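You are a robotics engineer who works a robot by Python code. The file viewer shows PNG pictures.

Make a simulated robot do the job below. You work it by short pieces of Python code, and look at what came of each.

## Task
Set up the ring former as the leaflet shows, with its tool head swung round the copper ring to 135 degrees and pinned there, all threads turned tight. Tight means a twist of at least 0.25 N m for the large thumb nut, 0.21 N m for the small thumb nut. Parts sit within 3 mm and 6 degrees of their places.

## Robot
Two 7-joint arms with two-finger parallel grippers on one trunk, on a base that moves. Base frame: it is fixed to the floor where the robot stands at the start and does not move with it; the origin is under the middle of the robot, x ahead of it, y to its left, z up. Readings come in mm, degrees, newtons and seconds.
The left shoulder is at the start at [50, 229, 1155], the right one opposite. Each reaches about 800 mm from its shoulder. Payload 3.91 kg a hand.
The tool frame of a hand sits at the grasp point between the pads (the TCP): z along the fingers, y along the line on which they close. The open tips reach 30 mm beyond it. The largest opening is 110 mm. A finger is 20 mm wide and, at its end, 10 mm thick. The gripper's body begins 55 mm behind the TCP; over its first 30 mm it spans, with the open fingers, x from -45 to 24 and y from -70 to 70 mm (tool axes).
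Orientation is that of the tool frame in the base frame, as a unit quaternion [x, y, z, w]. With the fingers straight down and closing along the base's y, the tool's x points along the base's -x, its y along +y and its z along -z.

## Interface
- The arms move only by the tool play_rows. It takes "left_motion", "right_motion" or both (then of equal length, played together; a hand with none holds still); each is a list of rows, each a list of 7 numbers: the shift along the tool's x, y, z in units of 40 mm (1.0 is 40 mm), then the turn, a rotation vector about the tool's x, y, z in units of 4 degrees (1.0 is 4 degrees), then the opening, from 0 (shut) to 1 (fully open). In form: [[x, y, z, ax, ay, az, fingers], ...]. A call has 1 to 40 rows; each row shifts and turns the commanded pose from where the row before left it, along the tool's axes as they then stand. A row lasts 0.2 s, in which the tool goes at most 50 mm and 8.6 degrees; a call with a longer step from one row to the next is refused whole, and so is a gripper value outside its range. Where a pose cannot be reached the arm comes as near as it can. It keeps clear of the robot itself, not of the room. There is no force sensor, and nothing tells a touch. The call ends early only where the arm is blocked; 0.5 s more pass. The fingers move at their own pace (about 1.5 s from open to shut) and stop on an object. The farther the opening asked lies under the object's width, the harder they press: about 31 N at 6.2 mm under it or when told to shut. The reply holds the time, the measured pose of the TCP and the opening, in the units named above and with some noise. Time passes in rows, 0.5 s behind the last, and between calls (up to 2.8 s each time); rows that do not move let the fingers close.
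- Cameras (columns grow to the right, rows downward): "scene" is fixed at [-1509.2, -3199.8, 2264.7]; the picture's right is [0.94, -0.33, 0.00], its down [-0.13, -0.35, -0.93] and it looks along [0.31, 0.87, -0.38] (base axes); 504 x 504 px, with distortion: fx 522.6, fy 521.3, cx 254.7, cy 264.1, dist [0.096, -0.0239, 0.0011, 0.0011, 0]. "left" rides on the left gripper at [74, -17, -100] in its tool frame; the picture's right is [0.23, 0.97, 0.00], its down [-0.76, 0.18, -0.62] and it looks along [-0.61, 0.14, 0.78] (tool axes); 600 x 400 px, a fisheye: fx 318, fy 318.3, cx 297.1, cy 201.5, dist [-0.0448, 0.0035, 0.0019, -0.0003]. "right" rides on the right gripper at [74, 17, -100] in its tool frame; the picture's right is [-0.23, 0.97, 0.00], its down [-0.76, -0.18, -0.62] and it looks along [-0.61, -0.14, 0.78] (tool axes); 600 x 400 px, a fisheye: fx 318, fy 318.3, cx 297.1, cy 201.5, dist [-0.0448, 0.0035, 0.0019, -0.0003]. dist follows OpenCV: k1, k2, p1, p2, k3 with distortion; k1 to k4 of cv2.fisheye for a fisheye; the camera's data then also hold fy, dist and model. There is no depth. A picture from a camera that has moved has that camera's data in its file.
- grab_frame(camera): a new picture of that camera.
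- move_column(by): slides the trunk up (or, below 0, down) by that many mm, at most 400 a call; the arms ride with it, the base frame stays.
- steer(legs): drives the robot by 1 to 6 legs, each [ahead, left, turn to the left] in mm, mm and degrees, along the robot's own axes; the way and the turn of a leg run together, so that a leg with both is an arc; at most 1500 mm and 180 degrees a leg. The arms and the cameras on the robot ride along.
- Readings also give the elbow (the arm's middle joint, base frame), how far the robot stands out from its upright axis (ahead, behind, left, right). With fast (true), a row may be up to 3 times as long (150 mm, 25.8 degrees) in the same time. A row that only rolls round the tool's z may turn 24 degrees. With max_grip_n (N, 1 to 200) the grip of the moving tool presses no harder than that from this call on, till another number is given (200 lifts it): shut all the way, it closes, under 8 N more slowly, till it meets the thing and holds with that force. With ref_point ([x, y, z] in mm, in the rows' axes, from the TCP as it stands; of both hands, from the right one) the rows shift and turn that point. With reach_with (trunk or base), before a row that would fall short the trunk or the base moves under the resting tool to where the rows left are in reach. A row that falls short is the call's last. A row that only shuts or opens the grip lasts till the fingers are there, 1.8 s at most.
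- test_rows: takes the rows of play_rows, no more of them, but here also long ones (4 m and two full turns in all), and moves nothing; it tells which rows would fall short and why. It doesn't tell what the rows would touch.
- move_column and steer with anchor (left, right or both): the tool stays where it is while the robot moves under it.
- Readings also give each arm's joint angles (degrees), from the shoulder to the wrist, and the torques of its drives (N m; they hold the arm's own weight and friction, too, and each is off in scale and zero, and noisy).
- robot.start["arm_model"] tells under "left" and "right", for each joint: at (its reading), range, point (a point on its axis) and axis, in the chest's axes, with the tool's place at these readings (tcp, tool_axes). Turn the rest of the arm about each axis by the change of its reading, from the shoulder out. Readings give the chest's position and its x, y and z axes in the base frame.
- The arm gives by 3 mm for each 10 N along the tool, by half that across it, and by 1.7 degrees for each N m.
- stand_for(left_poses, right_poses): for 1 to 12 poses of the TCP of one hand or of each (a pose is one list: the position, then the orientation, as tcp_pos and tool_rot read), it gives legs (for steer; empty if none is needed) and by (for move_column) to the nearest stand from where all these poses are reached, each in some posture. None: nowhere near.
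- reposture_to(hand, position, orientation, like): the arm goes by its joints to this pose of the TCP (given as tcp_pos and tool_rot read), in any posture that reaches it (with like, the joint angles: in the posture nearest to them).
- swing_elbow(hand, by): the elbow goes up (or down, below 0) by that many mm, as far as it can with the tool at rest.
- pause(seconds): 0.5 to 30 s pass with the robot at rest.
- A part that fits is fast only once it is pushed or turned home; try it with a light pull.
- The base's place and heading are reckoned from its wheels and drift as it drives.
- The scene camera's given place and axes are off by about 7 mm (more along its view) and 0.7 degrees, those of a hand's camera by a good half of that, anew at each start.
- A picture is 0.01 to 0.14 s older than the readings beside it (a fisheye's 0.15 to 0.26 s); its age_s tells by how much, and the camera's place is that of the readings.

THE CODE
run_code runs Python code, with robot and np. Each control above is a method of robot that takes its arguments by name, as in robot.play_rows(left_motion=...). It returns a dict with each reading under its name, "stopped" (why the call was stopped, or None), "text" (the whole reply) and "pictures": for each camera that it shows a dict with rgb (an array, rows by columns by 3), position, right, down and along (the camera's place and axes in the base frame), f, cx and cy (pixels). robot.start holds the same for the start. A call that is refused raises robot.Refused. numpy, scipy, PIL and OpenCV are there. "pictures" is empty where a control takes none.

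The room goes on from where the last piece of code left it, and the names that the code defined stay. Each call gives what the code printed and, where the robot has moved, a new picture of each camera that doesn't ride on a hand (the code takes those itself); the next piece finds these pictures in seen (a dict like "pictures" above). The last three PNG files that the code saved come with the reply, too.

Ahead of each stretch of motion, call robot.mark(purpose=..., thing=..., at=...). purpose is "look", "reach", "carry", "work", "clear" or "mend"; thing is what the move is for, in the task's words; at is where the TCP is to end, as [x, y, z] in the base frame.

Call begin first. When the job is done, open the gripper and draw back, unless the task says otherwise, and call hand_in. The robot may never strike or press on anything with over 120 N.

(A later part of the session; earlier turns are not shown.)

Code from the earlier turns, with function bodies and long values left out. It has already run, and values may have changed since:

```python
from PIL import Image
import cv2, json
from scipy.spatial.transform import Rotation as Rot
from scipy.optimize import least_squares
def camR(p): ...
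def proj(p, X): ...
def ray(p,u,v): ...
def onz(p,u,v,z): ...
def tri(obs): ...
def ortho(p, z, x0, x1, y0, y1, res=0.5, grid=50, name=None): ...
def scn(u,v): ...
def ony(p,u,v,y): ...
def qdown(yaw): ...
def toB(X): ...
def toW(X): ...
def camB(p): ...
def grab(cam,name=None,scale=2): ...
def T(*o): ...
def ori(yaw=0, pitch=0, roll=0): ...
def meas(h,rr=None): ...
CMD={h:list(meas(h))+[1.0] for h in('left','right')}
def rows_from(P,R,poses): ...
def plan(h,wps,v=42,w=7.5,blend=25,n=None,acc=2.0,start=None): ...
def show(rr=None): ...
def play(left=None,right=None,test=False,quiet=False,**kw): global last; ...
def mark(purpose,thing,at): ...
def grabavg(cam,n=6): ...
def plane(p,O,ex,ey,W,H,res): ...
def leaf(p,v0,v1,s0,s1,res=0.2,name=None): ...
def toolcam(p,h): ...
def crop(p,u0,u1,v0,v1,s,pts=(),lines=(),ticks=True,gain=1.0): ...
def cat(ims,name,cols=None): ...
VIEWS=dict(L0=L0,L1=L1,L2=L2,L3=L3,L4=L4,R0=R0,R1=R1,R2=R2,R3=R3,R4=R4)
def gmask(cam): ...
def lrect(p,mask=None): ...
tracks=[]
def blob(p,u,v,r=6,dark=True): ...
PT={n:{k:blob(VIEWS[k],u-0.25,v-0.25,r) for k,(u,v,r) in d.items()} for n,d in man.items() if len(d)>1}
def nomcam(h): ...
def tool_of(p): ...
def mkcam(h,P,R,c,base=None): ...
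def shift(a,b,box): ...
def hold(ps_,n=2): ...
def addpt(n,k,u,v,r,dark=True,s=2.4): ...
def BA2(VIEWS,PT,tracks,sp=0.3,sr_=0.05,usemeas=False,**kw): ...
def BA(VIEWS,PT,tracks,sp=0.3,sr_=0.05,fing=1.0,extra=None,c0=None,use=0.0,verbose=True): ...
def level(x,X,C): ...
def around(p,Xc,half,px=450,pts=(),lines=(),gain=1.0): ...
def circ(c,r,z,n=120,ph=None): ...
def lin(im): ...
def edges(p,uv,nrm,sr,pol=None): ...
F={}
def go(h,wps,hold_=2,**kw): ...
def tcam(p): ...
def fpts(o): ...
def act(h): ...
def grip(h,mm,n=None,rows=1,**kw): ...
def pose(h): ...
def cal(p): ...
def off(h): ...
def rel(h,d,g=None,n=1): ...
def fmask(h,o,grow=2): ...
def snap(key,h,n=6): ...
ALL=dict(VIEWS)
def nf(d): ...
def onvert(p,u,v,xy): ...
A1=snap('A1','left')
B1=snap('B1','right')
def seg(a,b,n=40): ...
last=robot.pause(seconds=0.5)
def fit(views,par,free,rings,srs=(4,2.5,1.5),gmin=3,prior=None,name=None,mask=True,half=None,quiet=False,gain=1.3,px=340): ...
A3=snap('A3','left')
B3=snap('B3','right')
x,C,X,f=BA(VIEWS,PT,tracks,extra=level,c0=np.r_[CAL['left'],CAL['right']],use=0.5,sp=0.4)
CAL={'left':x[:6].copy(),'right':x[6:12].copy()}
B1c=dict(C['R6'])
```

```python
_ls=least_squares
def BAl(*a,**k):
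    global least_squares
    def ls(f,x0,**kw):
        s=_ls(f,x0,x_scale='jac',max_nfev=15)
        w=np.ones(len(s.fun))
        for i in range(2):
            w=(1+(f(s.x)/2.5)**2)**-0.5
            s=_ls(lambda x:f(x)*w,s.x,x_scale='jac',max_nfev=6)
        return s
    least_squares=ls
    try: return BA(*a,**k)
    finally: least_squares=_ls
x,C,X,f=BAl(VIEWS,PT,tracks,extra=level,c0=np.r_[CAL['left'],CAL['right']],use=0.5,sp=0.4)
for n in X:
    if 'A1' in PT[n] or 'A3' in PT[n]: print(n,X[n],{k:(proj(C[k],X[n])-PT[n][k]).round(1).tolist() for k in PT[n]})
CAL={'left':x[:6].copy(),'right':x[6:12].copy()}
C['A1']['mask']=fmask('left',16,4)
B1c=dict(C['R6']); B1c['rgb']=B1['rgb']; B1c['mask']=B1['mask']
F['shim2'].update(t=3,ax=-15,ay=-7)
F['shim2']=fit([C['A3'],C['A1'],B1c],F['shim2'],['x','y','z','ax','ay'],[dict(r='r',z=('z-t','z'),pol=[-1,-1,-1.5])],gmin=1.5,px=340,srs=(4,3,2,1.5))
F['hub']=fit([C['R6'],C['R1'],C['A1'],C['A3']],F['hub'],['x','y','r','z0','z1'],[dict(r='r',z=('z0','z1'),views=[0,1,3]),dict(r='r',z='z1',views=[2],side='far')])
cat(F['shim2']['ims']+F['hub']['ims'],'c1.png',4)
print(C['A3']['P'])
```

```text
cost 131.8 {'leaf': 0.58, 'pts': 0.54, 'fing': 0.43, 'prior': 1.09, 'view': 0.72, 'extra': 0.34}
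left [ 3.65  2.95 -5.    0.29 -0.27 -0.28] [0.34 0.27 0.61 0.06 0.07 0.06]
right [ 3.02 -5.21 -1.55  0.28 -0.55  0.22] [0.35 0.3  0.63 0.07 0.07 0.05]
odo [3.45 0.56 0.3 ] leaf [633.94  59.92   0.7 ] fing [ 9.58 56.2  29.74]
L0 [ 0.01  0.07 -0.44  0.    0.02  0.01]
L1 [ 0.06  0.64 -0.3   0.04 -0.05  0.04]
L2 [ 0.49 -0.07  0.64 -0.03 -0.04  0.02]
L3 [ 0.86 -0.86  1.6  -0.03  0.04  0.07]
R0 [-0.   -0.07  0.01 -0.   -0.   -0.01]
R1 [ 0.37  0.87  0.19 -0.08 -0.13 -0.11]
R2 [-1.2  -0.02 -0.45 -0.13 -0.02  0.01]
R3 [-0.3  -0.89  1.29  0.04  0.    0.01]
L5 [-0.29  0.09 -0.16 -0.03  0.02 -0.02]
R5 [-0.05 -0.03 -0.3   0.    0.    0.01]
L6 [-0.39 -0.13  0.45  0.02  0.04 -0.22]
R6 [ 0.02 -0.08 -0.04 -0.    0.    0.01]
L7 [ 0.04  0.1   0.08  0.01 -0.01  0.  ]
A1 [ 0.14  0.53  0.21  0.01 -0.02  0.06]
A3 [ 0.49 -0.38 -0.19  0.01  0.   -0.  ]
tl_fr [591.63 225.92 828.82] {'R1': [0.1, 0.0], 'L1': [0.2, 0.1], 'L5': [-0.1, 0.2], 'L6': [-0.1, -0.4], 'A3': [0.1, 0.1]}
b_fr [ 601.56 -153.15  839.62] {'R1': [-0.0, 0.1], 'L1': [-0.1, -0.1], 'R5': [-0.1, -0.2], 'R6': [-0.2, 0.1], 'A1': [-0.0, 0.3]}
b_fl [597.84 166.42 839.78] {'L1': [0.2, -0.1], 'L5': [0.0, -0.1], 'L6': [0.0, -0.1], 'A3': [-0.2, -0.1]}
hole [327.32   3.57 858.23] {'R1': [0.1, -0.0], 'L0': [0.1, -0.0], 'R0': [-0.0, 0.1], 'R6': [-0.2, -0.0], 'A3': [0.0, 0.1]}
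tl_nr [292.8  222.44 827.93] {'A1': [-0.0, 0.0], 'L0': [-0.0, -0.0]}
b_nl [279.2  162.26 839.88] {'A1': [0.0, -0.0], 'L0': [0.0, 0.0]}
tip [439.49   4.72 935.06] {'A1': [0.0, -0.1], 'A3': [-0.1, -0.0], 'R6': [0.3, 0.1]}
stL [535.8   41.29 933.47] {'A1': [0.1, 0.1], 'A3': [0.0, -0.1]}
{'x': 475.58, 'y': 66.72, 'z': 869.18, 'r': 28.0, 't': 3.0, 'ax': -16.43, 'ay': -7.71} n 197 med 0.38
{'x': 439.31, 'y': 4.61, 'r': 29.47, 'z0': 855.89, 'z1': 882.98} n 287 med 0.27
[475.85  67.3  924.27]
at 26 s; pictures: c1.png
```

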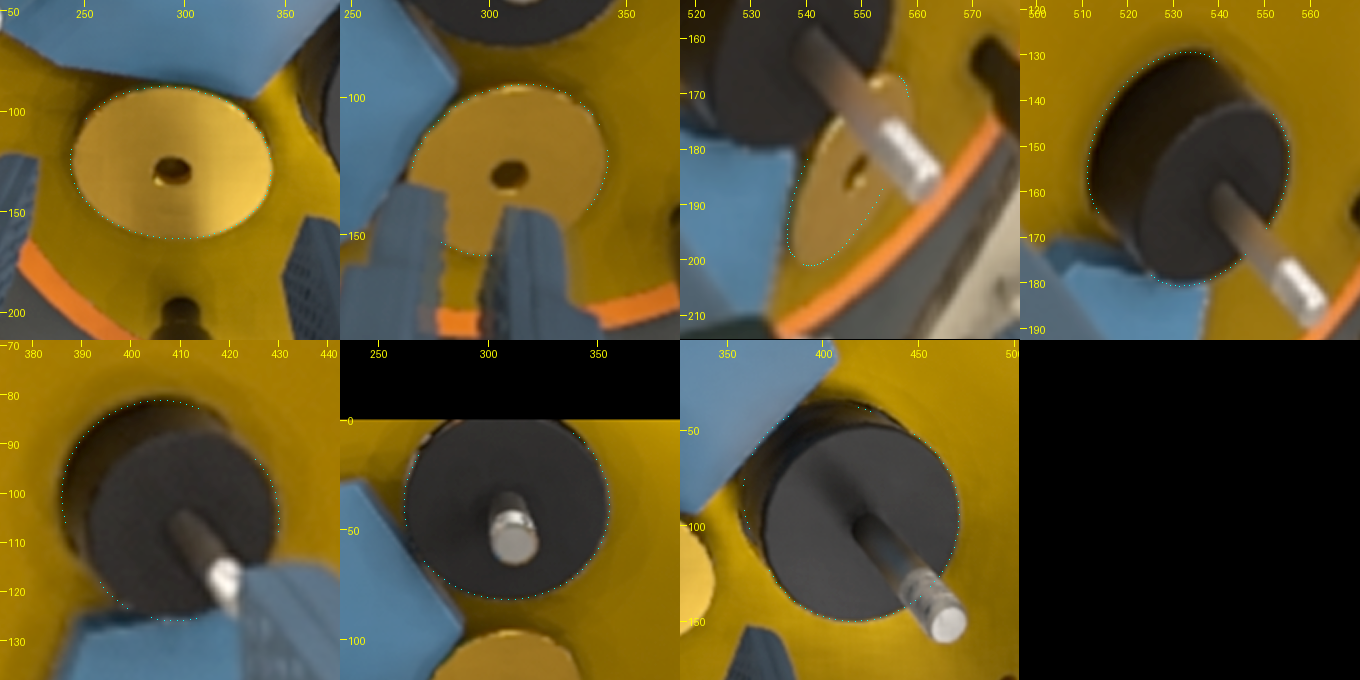

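```python
P0=CMD['left'][0]
go('left',[(P0+[0,-1,-35],None,64)],v=15)
A4=snap('A4','left'); print(A4['P'])
a=fit([A4],F['shim2'],['x','y'],[dict(r='r',z=('z-t','z'),pol=[-1,-1,-1.5])],gmin=1.5,px=650,srs=(4,3,2,1.5))
crop(A4,150,480,50,270,4,lines=[circ((439.3,4.6),29.5,883)]).save('c1.png')
```

```text
left P [476.1  66.3 889. ] err [-0.2  1.7 -1. ] roterr [ 0.1  0.1 -0.1] open 64.0 q [89.3, 22.6, -103.2, 89.4, -90.5, 76.7, 1.1] tq [17.34, -0.06, 4.74, -0.51, -0.04, 0.08, -0.05]
right P [ 401.4 -289.5 1040.8] err [1.4 0.5 0.8] roterr [ 0.  -0.3 -0.3] open 109.9 q [100.2, 65.3, -88.2, 114.8, -81.6, 98.0, -149.7] tq [10.42, -1.53, 5.83, -0.33, 0.03, -0.03, -0.07]
clock 27.6 stopped None chest [  -0.5   -2.4 1157.2]
[475.81  66.4  889.22]
{'x': 475.78, 'y': 66.43, 'z': 869.18, 'r': 28.0, 't': 3.0, 'ax': -16.43, 'ay': -7.71} n 83 med 0.42
at 28 s; pictures: scene, c1.png
```

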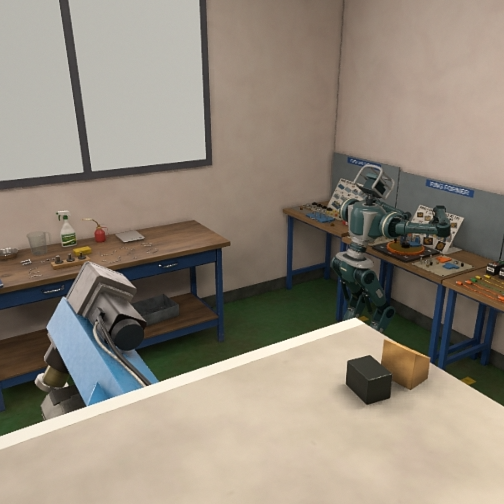

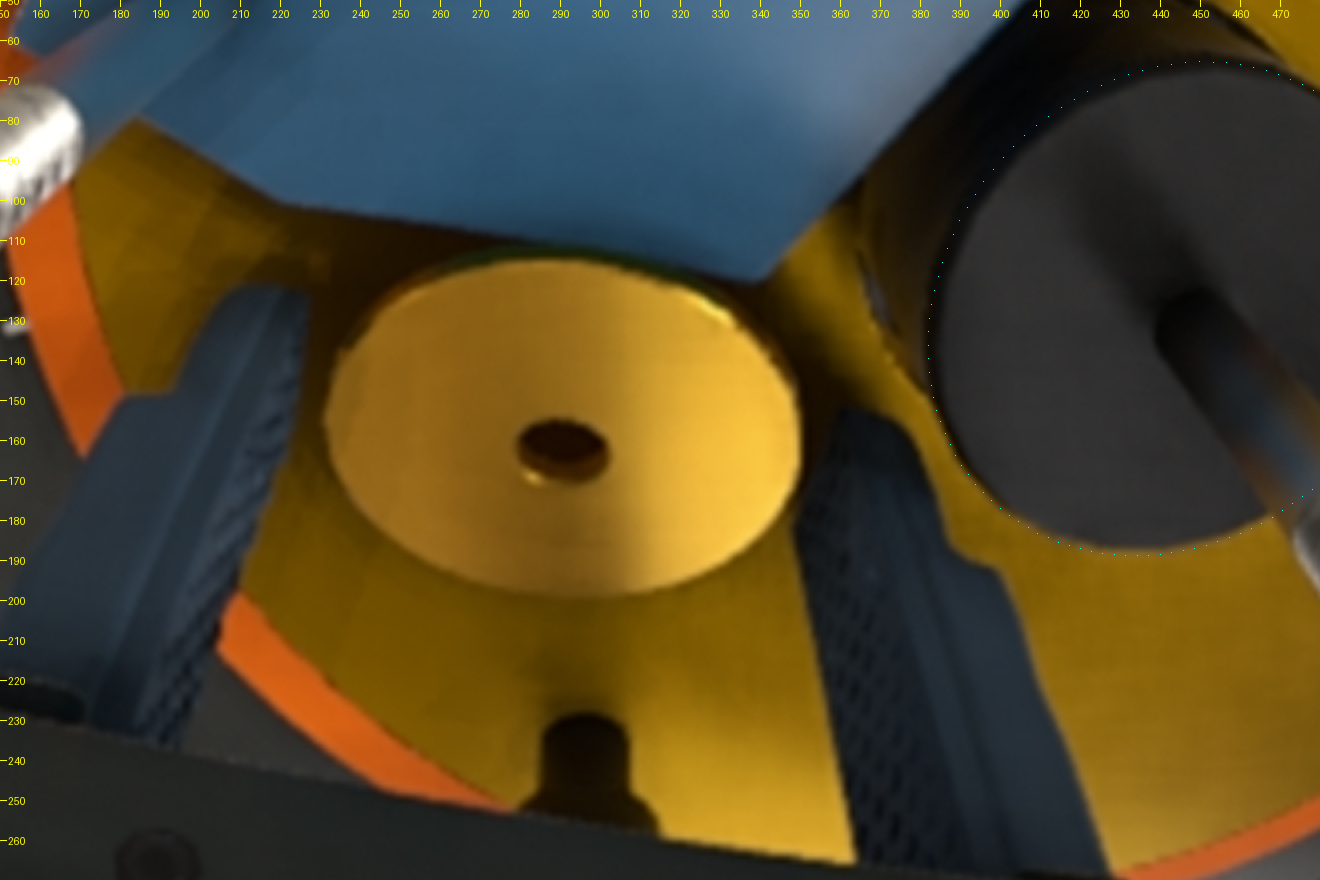

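```python
TOP=[dict(r='r',z='z',pol=[-1,-1,-0.5])]
for V in([A4],[C['A3']],[A4,C['A3']]):
    a=fit(V,F['shim2'],['x','y','z','ax','ay'],TOP,gmin=1.5,px=650,srs=(4,3,2,1.5),name='c1.png')
a=fit([A4,C['A3']],F['shim2'],['x','y','z','ax','ay','r'],TOP,gmin=1.5,px=650,srs=(4,3,2,1.5))
print(fit([A4],dict(x=439.3,y=4.6,r=29.5,z=883),['x','y','z'],[dict(r='r',z='z',side='far')])['z'])
```

```text
{'x': 476.02, 'y': 66.12, 'z': 867.66, 'r': 28.0, 't': 3.0, 'ax': -12.94, 'ay': -5.97} n 92 med 0.13
{'x': 475.21, 'y': 66.41, 'z': 867.14, 'r': 28.0, 't': 3.0, 'ax': -12.88, 'ay': -6.02} n 95 med 0.14
{'x': 475.38, 'y': 66.54, 'z': 866.81, 'r': 28.0, 't': 3.0, 'ax': -12.63, 'ay': -6.31} n 182 med 0.29
{'x': 474.85, 'y': 67.49, 'z': 864.72, 'r': 28.5, 't': 3.0, 'ax': -13.0, 'ay': -5.64} n 182 med 0.29
{'x': 440.11, 'y': 4.33, 'r': 29.5, 'z': 883.03} n 54 med 0.15
883.0282324657961
at 28 s; pictures: c1.png
```

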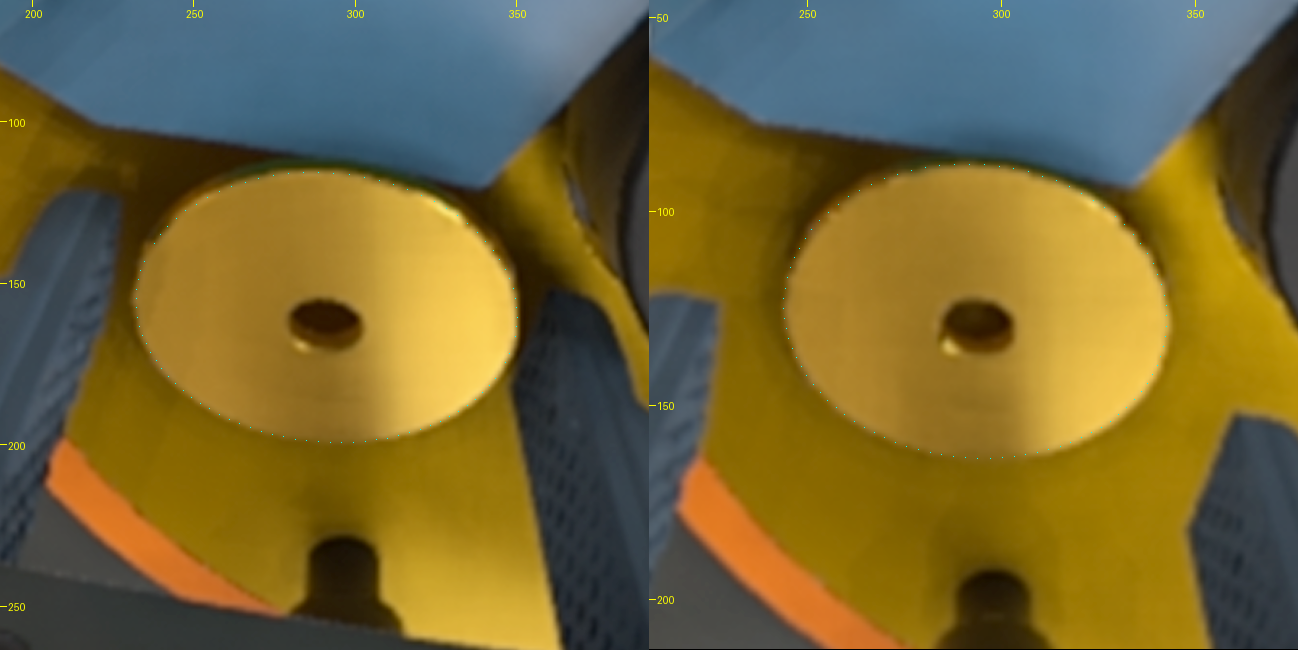

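```python
grip('left',0,n=200,quiet=True); print(last['left_opening'])
go('left',[(CMD['left'][0]+[-0.5,1,12],None)],v=8,acc=1)
A5=snap('A5','left'); t5=tcam(ALL['A5'])
def toolfit(p,par,free,rings,**k): return fit([tcam(p)],par,free,rings,**k)
a=fit([A5],dict(x=475.5,y=67,z=879.5,r=28,ax=-13,ay=-6),['x','y','z','ax','ay'],TOP,gmin=1.5,px=650,srs=(4,3,2,1.5),name='c1.png')
def intool(c,a):
    n=Rot.from_rotvec([a['ax'],a['ay'],0],degrees=True).apply([0,0,1])
    return c['R'].T@(np.array([a['x'],a['y'],a['z']])-c['P']), c['R'].T@n
print(intool(A5,a))
```

```text
56.0
left P [475.3  67.7 900.6] err [-0.5  2.1 -1.4] roterr [ 0.1  0.1 -0.1] open 56.0 q [90.4, 23.1, -102.5, 90.1, -89.6, 77.8, 1.1] tq [17.57, -1.85, 4.63, -1.54, -0.02, 0.06, -0.05]
right P [ 401.5 -289.5 1040.8] err [1.5 0.5 0.8] roterr [ 0.  -0.3 -0.3] open 109.9 q [100.2, 65.3, -88.2, 114.8, -81.6, 98.0, -149.7] tq [10.07, -1.7, 6.03, -0.31, 0.05, -0.04, 0.01]
clock 29.7 stopped None chest [  -0.5   -2.4 1157.2]
{'x': 475.26, 'y': 67.38, 'z': 878.91, 'r': 28.0, 'ax': -13.14, 'ay': -6.06} n 69 med 0.15
(array([ 0.47, -0.08, 21.49]), array([-0.25,  0.  , -0.97]))
at 30 s; pictures: scene, c1.png
```

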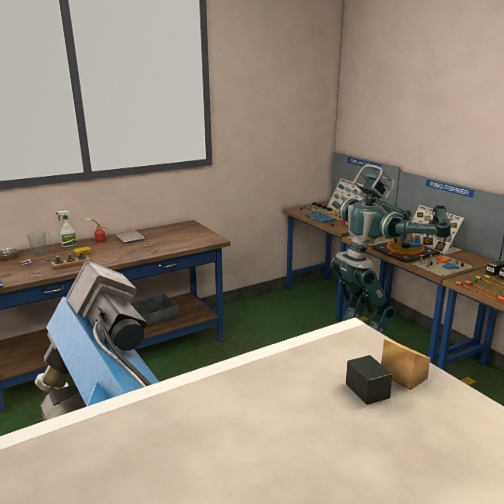

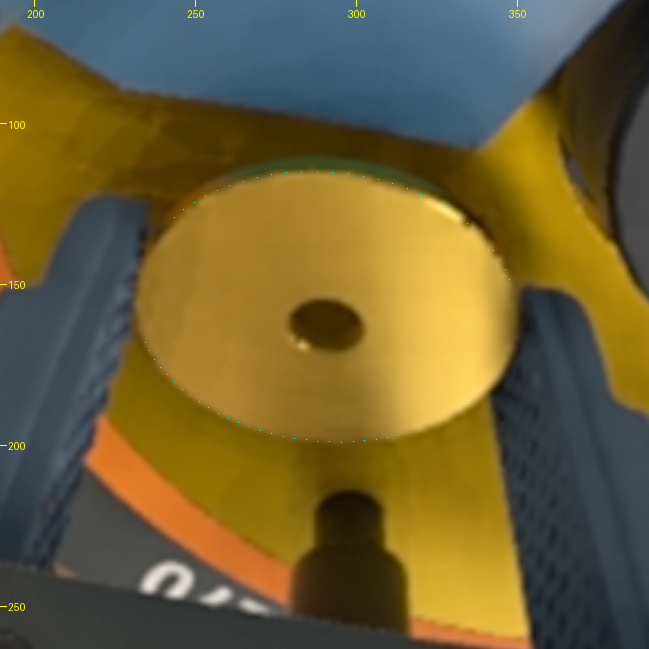

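```python
TIP=np.array([439.5,4.7,935.0])
ih=np.array([0.47,-0.08,21.5]); Rt=ori(114.3,14.4); print(Rt@np.array([-0.25,0,-0.97]))
o,_=off('left')
tgt=TIP+[0,0,8]-Rt@ih-o
mark('mend','brass shim',tgt)
P0=CMD['left'][0]
go('left',[(P0+[0,0,60],ori(114.3,8)),(tgt+[8,14,6],Rt),(tgt,Rt)],v=25,blend=15)
A6=snap('A6','left'); B6=snap('B6','right')
a=fit([A6],dict(x=TIP[0],y=TIP[1],z=943,r=28,ax=0,ay=0),['x','y','z','ax','ay'],TOP,gmin=1.5,px=650,srs=(4,3,2,1.5))
print(intool(A6,a))
cat([crop(A6,190,400,20,230,3.4,lines=[circ(TIP,29.5,883)],gain=1.3),around(B6,TIP,50,714,lines=[circ((a['x'],a['y']),28,a['z'])],gain=1.3)],'c1.png')
```

```text
[-0.  0.  1.]
left P [443.    1.3 965.6] err [0.7 3.3 0.1] roterr [ 0.4  0.  -0.2] open 56.0 q [96.9, 5.5, -100.6, 80.1, -79.6, 96.1, 7.6] tq [17.4, 0.08, 4.86, -2.06, -0.04, 0.29, -0.11]
right P [ 401.4 -289.3 1040.9] err [1.4 0.7 0.9] roterr [ 0.  -0.3 -0.3] open 109.9 q [100.2, 65.3, -88.2, 114.8, -81.6, 98.0, -149.7] tq [10.12, -1.17, 6.0, -0.47, 0.03, -0.05, -0.05]
clock 31.8 stopped None chest [  -0.5   -2.3 1157.2]
{'x': 441.18, 'y': 5.57, 'z': 944.27, 'r': 28.0, 'ax': 0.64, 'ay': -0.52} n 64 med 0.15
(array([ 0.45,  0.08, 21.58]), array([-0.25,  0.01, -0.97]))
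at 32 s; pictures: scene, c1.png
```

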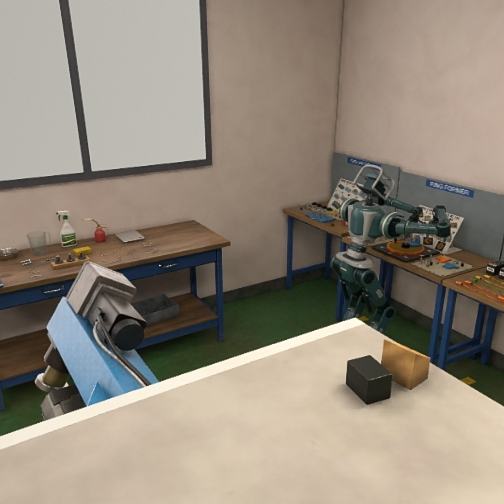

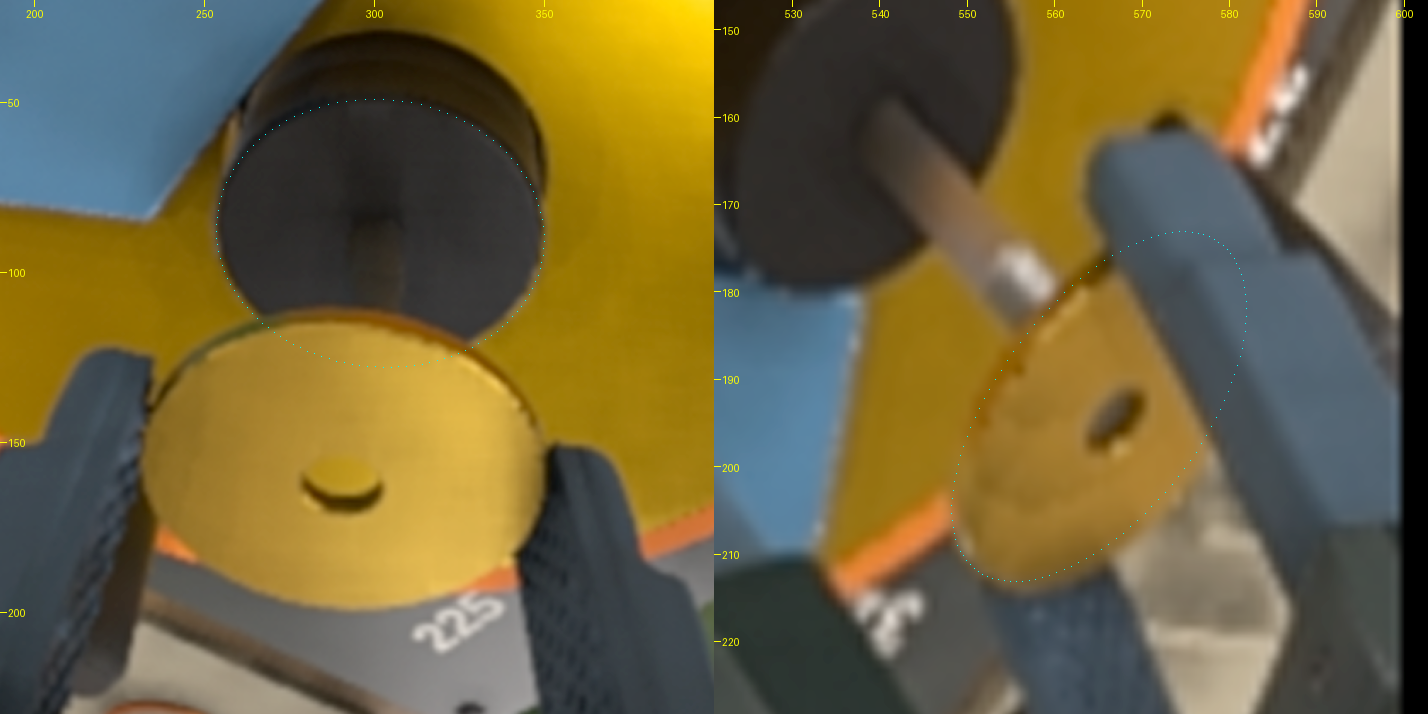

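```python
def exclude(p,Pn,grow=3):
    q=dict(p); m=p['mask'].copy(); z=np.zeros_like(m); cv2.fillConvexPoly(z,cv2.convexHull(proj(p,Pn).round().astype(np.int32)),1)
    m[cv2.dilate(z,np.ones((2*grow+1,)*2,np.uint8))>0]=0; q['mask']=m; return q
def cylpts(c,r,z0,z1): return np.vstack([circ(c,r,z0,40),circ(c,r,z1,40)])
A6x=exclude(A6,cylpts((a['x'],a['y']),28,a['z']-3,a['z']))
h1=fit([A6x],dict(x=439.4,y=4.65,r=29.5,z=883,z0=858),['x','y'],[dict(r='r',z='z',side='far'),dict(r='r',z='z0',side='near'),dict(r='r',z='z',side='near',sr=2)],gmin=1.5)
h2=fit([A6x],dict(x=439.4,y=4.65,r=29.5,z=883,z0=858),['x','y','r','z','z0'],[dict(r='r',z='z',side='far'),dict(r='r',z='z0',side='near'),dict(r='r',z='z',side='near',sr=2)],gmin=1.5,px=600)
B6c=dict(C['R6']); B6c['rgb']=B6['rgb']; B6c['mask']=np.ones((400,600),np.uint8); cv2.fillPoly(B6c['mask'],[np.array([(564,160),(564,178),(579,203),(600,203),(600,160)])],0)
s2=fit([B6c],dict(x=a['x'],y=a['y'],z=a['z'],r=28),['x','y'],[dict(r='r',z=('z-2.6','z'))],gmin=1.5,px=600)
print(proj(B6c,TIP),proj(B6c,[a['x'],a['y'],a['z']]),onz(B6c,567,194.7,a['z']))
cat(h2['ims']+s2['ims'],'c1.png')
```

```text
{'x': 439.7, 'y': 4.57, 'r': 29.5, 'z': 883.0, 'z0': 858.0} n 78 med 0.42
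{'x': 441.61, 'y': 2.18, 'r': 28.41, 'z': 886.76, 'z0': 852.78} n 70 med 0.35
{'x': 442.51, 'y': 10.22, 'z': 944.27, 'r': 28.0} n 47 med 0.19
[561.6  187.37] [565.49 193.8 ] [441.91   9.71 944.27]
at 32 s; pictures: c1.png
```

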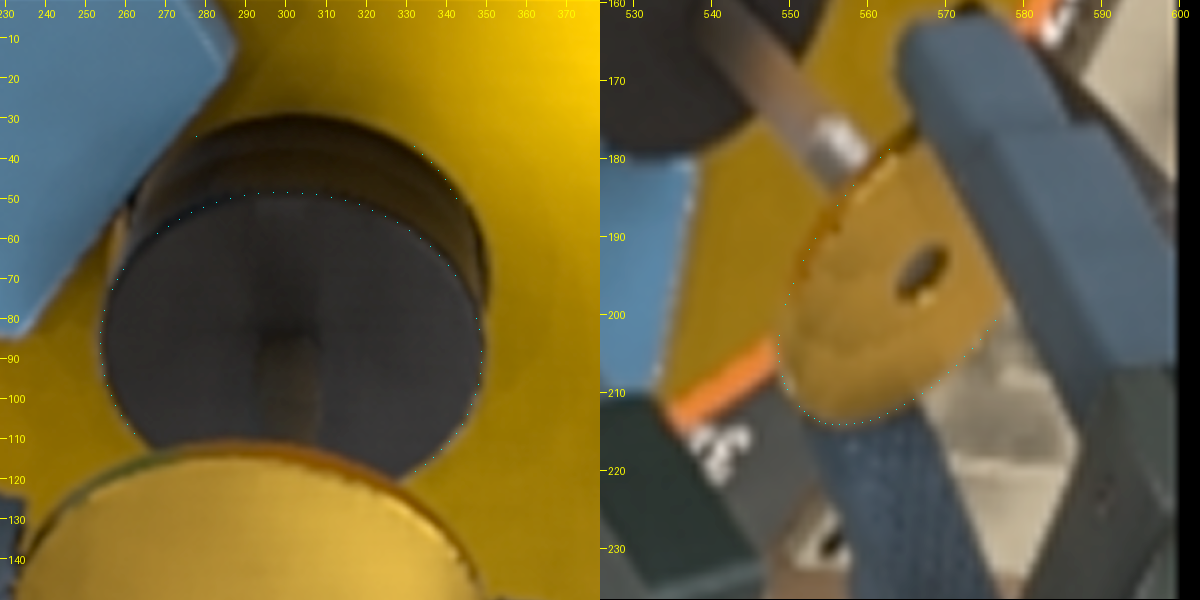

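```python
go('left',[(CMD['left'][0]+[-1.5,-0.9,-5],None)],n=2)
A7=snap('A7','left'); B7=snap('B7','right')
def shimcheck(A,z):
    a=fit([A],dict(x=TIP[0],y=TIP[1],z=z,r=28,ax=0,ay=0),['x','y','z','ax','ay'],TOP,gmin=1.5,px=650,srs=(4,3,2,1.5))
    print(intool(A,a))
    Ax=exclude(A,cylpts((a['x'],a['y']),28,a['z']-3,a['z']))
    h1=fit([Ax],dict(x=439.4,y=4.65,r=29.5,z=883,z0=858),['x','y'],[dict(r='r',z='z',side='far'),dict(r='r',z='z',side='near',sr=2)],gmin=1.5)
    return a,h1
a,h1=shimcheck(A7,939)
cat([crop(A7,260,320,130,190,11,lines=[circ(TIP,4.1,935)],gain=1.3),around(B7,TIP,30,660,gain=1.3)],'c1.png')
```

```text
left P [441.5  -1.3 959.5] err [ 0.7  1.5 -1. ] roterr [ 0.4  0.  -0.2] open 56.0 q [96.4, 5.3, -100.8, 80.4, -79.9, 95.6, 8.1] tq [17.41, 0.57, 4.61, -1.83, -0.1, 0.44, -0.05]
right P [ 401.5 -289.5 1040.8] err [1.5 0.5 0.8] roterr [ 0.  -0.3 -0.3] open 109.9 q [100.2, 65.3, -88.2, 114.8, -81.6, 98.0, -149.7] tq [10.11, -1.37, 5.89, -0.41, 0.04, -0.02, -0.05]
clock 32.7 stopped None chest [  -0.5   -2.4 1157.2]
{'x': 438.43, 'y': 4.22, 'z': 938.7, 'r': 28.0, 'ax': 0.97, 'ay': -0.63} n 56 med 0.17
(array([ 0.48,  0.06, 21.47]), array([-0.24,  0.01, -0.97]))
{'x': 439.68, 'y': 4.87, 'r': 29.5, 'z': 883.0, 'z0': 858.0} n 55 med 0.39
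at 33 s; pictures: scene, c1.png
```

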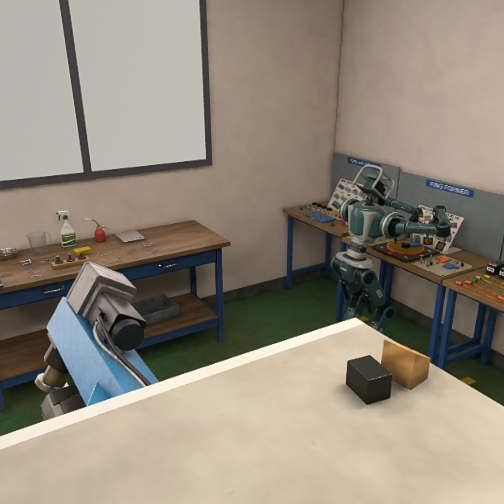

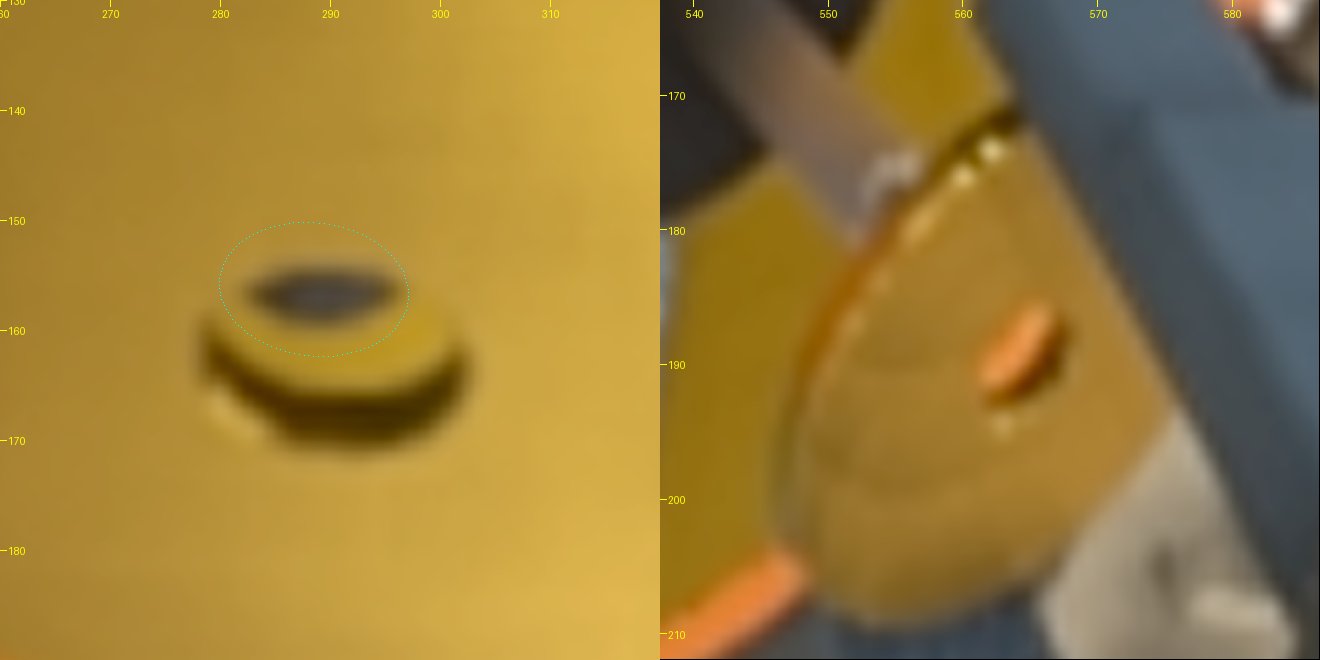

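```python
P0=CMD['left'][0]; R_=CMD['left'][1]
play(left=hold([(P0+[1.0,0.5,-1.5],R_,0),(P0+[1.0,0.5,-4],R_,0),(P0+[1.0,0.5,-7],R_,0),(P0+[1.0,0.5,-10],R_,0)],1))
A8=snap('A8','left'); B8=snap('B8','right')
a,h1=shimcheck(A8,929)
cat([crop(A8,220,360,90,230,4.7,gain=1.3),around(B8,TIP,40,660,gain=1.3)],'c1.png')
```

```text
left P [441.5   0.8 950.9] err [-0.2  3.2  0.4] roterr [ 0.4  0.  -0.2] open 56.0 q [95.5, 5.2, -101.5, 80.3, -80.7, 94.7, 8.0] tq [17.16, -0.95, 5.05, -2.22, -0.11, 0.3, -0.05]
right P [ 401.5 -289.5 1040.8] err [1.5 0.5 0.8] roterr [ 0.  -0.3 -0.3] open 109.9 q [100.2, 65.3, -88.2, 114.8, -81.6, 98.0, -149.7] tq [10.11, -1.46, 6.07, -0.24, 0.06, -0.04, -0.05]
clock 33.8 stopped None chest [  -0.5   -2.4 1157.2]
{'x': 439.32, 'y': 0.93, 'z': 933.45, 'r': 28.0, 'ax': -5.99, 'ay': 3.72} n 52 med 0.16
(array([ 3.68,  1.81, 16.72]), array([-0.32, -0.1 , -0.94]))
{'x': 440.09, 'y': 5.01, 'r': 29.5, 'z': 883.0, 'z0': 858.0} n 48 med 0.64
at 34 s; pictures: scene, c1.png
```

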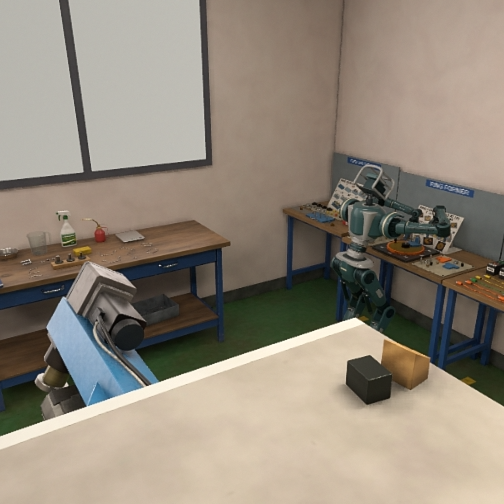

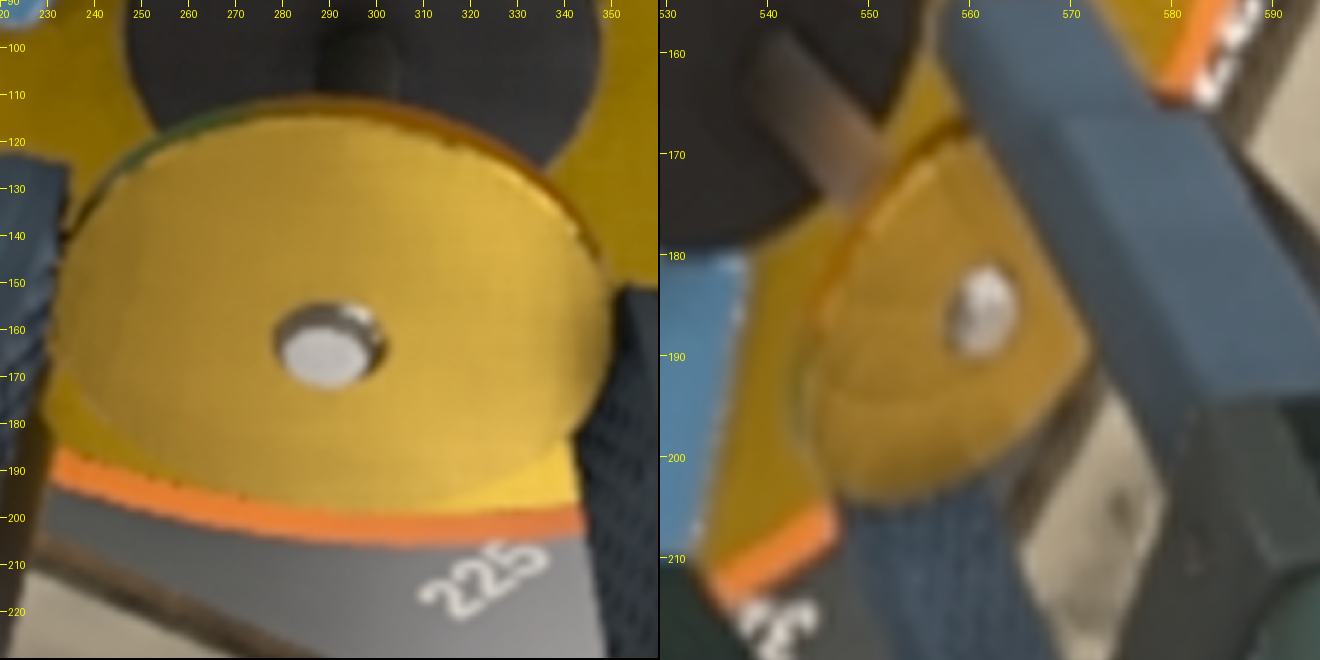

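```python
P0=CMD['left'][0]
go('left',[(P0+[0,-0.3,-36],None)],v=12,hold_=1)
A9=snap('A9','left'); print(A9['P'])
grip('left',68)
A10=snap('A10','left'); B10=snap('B10','right')
cat([crop(A9,200,380,70,250,3.6,gain=1.3),crop(A10,200,380,70,250,3.6,gain=1.3)],'c1.png')
```

```text
left P [441.2  -0.4 915.5] err [-0.6  2.2  1. ] roterr [ 0.5 -0.  -0.2] open 56.0 q [92.1, 4.5, -103.8, 79.3, -83.4, 91.7, 8.0] tq [16.27, -2.12, 4.79, -1.0, 0.37, -0.43, -0.04]
right P [ 401.3 -289.2 1041. ] err [1.3 0.8 1. ] roterr [ 0.  -0.3 -0.3] open 109.9 q [100.2, 65.3, -88.2, 114.8, -81.6, 98.0, -149.7] tq [9.94, -1.43, 5.83, -0.14, 0.03, -0.04, -0.03]
clock 35.3 stopped None chest [  -0.6   -2.1 1157.3]
[441.02   0.03 914.44]
left P [441.7  -0.4 913.7] err [-0.1  2.2 -0.8] roterr [ 0.1 -0.1 -0.1] open 67.9 q [92.0, 4.6, -103.7, 79.4, -83.4, 91.6, 8.0] tq [17.02, -0.39, 4.43, -2.02, -0.09, 0.32, -0.16]
right P [ 401.4 -289.5 1040.9] err [1.4 0.5 0.9] roterr [ 0.  -0.3 -0.3] open 109.9 q [100.2, 65.3, -88.2, 114.8, -81.6, 98.0, -149.7] tq [10.01, -1.59, 5.95, -0.16, 0.05, 0.02, -0.03]
clock 36.2 stopped None chest [  -0.5   -2.4 1157.2]
at 36 s; pictures: scene, c1.png
```

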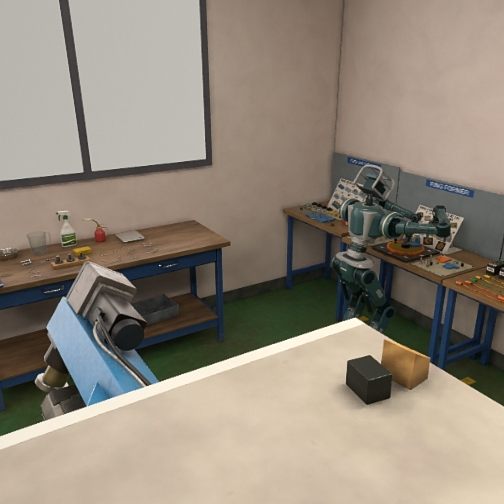

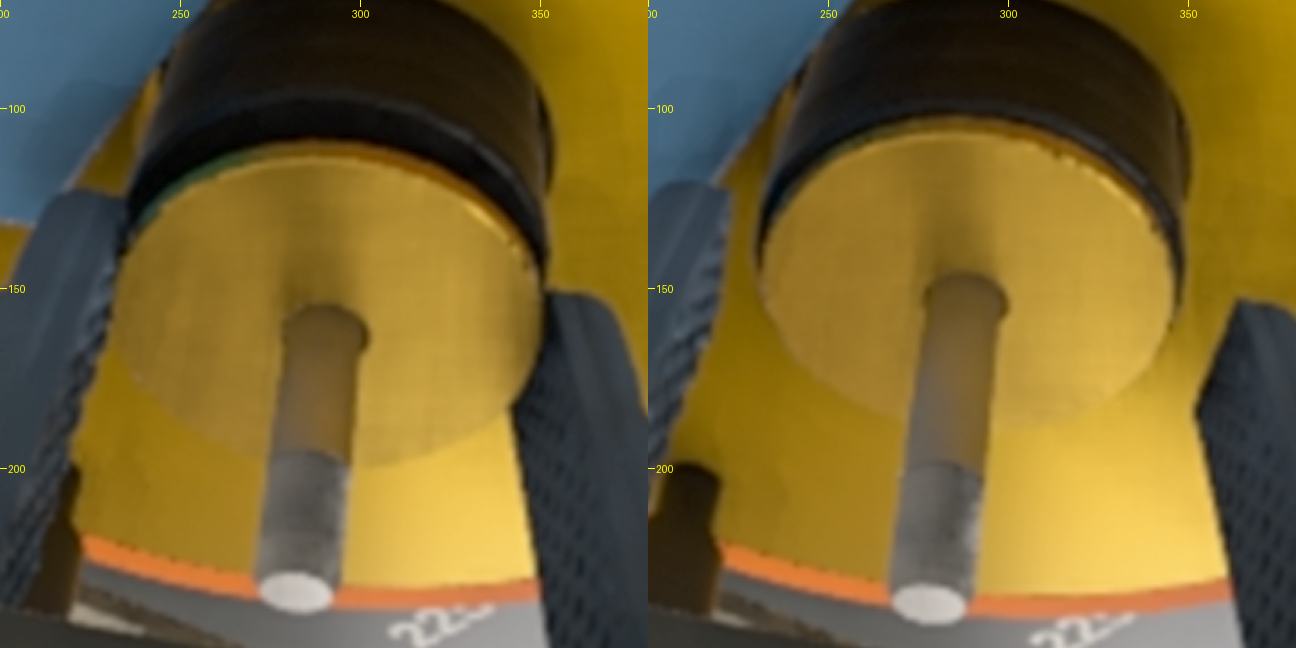

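```python
c9=cal(ALL['L9'])
a=fit([c9],dict(x=540,y=436,z=841,r=28,ax=0,ay=0),['x','y','z'],[dict(r='r',z='z',side='far')],gmin=1.5,px=500); print(intool(c9,a))
a2=fit([cal(ALL['L8'])],dict(x=540,y=436,z=841,r=28,ax=0,ay=0,t=2.5),['x','y','z','t'],[dict(r='r',z=('z-t','z'))],gmin=1.5,px=500)
b=fit([A10],dict(x=439.5,y=4.7,z=886,r=28,t=2.5),['x','y','z'],[dict(r='r',z='z',side='near',pol=[-1,-1,-0.5],sr=2),dict(r='r',z='z',side='far',pol=[-1,-1,-3])],gmin=1,px=500)
t_=fit([A10],dict(x=b['x'],y=b['y'],z=934,r=4),['z','r'],[dict(r='r',z='z',pol=[-1,-1,-1])],px=500,srs=(4,2,1.5))
cat(a['ims']+b['ims']+t_['ims'],'c1.png')
```

```text
{'x': 539.59, 'y': 436.39, 'z': 840.08, 'r': 28.0, 'ax': 0.0, 'ay': 0.0} n 37 med 0.08
(array([ 0.67, -0.03, 23.92]), array([ 0.,  0., -1.]))
{'x': 539.68, 'y': 437.1, 'z': 839.1, 'r': 28.0, 'ax': 0.0, 'ay': 0.0, 't': -1.45} n 89 med 0.11
{'x': 440.24, 'y': 5.52, 'z': 886.03, 'r': 28.0, 't': 2.5} n 77 med 0.27
{'x': 440.24, 'y': 5.52, 'z': 933.34, 'r': 4.04} n 92 med 0.12
at 36 s; pictures: c1.png
```

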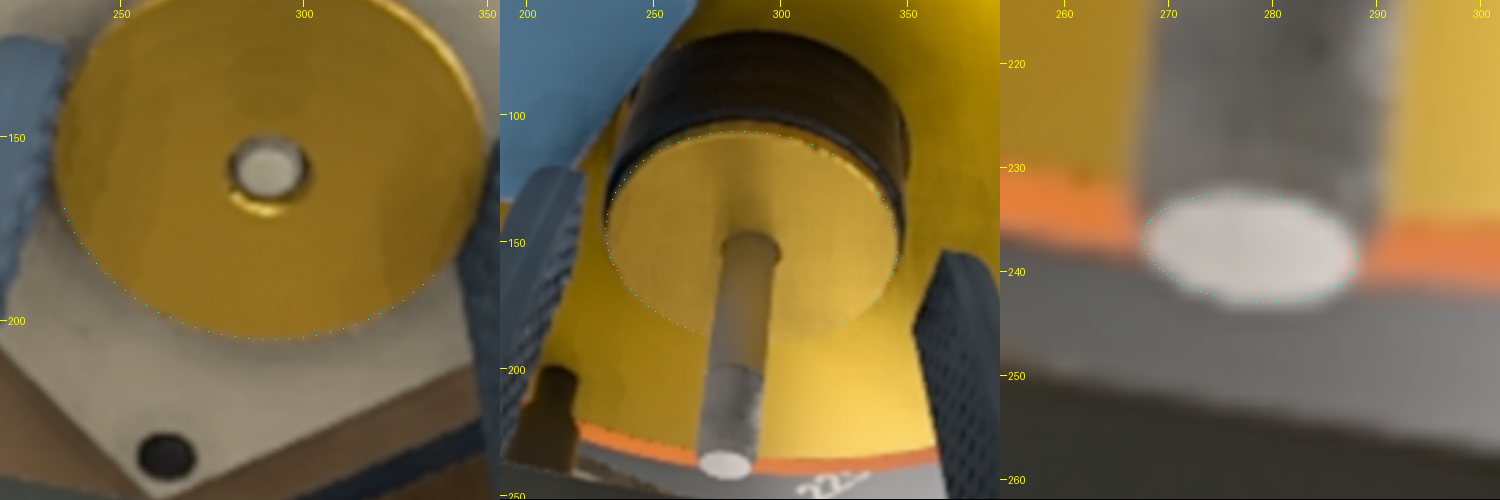

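```python
P0=CMD['left'][0]
mark('clear','brass shim',P0+[0,0,62])
a=plan('left',[(P0+[0,0,62],ori(114.3,8),72),([446,120,985],ori(85),68),([448,300,960],ori(50),64),([448.5,348.5,930],ori(45),62),([448.5,348.5,905],ori(45),62)],blend=25)
mark('reach','steel mandrel',[448.5,348.5,868])
play(left=hold(a))
A=snap('M1','left')
MR=[dict(r='r',z='z2',side='far',sr=2.5),dict(r='r',z='z2',side='near',sr=2),dict(r='R',z='z0',side='near',sr=2.5),dict(r='rh',z='z2',sr=2.5)]
F['mand']=fit([C['L6'],C['L1'],C['L0'],A],dict(x=448.7,y=349.2,r=21,R=29,rh=5.5,z0=828,z2=850),['x','y','r','R','z0','z2','rh'],MR,name='c2.png')
crop(A,150,450,20,230,4,gain=1.2).save('c1.png'); print(A['P'])
```

```text
left P [447.4 349.2 904.1] err [-1.1  0.7 -0.9] roterr [-0.   0.1 -0.1] open 62.2 q [89.6, 66.0, -100.5, 100.4, -92.0, 79.6, -100.5] tq [12.7, -1.45, 4.57, -1.66, -0.19, 0.1, 0.02]
right P [ 401.4 -289.7 1040.8] err [1.4 0.3 0.8] roterr [ 0.  -0.3 -0.3] open 109.9 q [100.4, 65.3, -88.1, 114.7, -81.4, 98.3, -149.7] tq [10.28, -2.05, 5.78, -0.19, 0.01, -0.03, -0.07]
clock 39.7 stopped None chest [   0.6   -3.5 1154.3]
{'x': 447.88, 'y': 348.39, 'r': 20.26, 'R': 28.52, 'rh': 5.13, 'z0': 826.24, 'z2': 851.35} n 779 med 0.29
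[447.9  349.69 904.45]
at 40 s; pictures: scene, c2.png, c1.png
```

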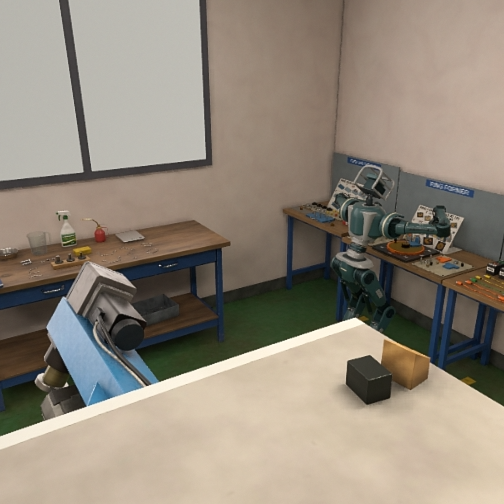

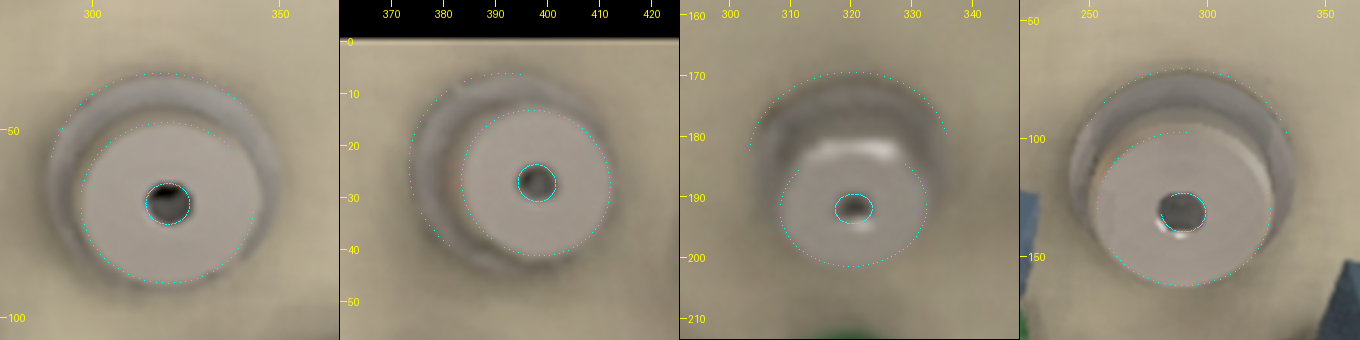

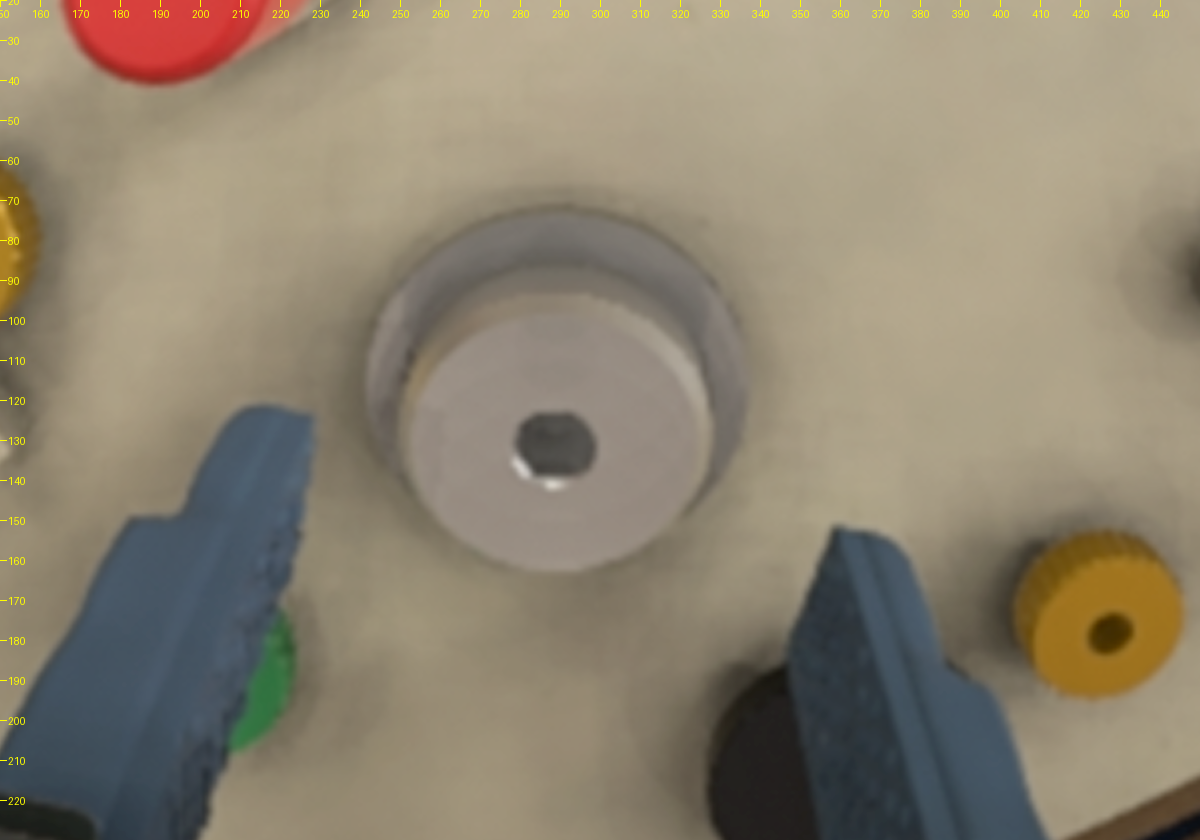

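```python
m=fit([A],F['mand'],['x','y'],[dict(r='r',z='z2',side='far',sr=2.5),dict(r='r',z='z2',side='near',sr=2),dict(r='rh',z='z2',sr=2.5)])
def oncyl(p,u,v,c,r):
    d=ray(p,u,v); o=p['position']; w=o[:2]-np.asarray(c); a_=d[:2]@d[:2]; b_=w@d[:2]; t=(-b_-np.sqrt(b_**2-a_*(w@w-r*r)))/a_; return o+t*d
c=(m['x'],m['y'])
for r_,v in[(22,86),(22,93.5),(28,74),(28,71)]: print(r_,v,oncyl(A,289,v,c,r_))
crop(A,230,350,60,175,9,lines=[circ(c,22,837,200),circ(c,22,848.5,200),circ(c,28,837,200),circ(c,28,828.5,200)],gain=1.0).save('c1.png')
im=np.array(crop(A,230,350,60,175,9)).astype(float); Image.fromarray(np.clip((im-90)*3,0,255).astype(np.uint8)).save('c2.png')
```

```text
{'x': 448.27, 'y': 348.07, 'r': 20.26, 'R': 28.52, 'rh': 5.13, 'z0': 826.24, 'z2': 851.35} n 156 med 0.43
22 86 [436.81 329.29 836.86]
22 93.5 [436.51 329.47 850.08]
28 74 [433.71 324.15 832.42]
28 71 [433.87 324.06 825.59]
at 40 s; pictures: c1.png, c2.png
```

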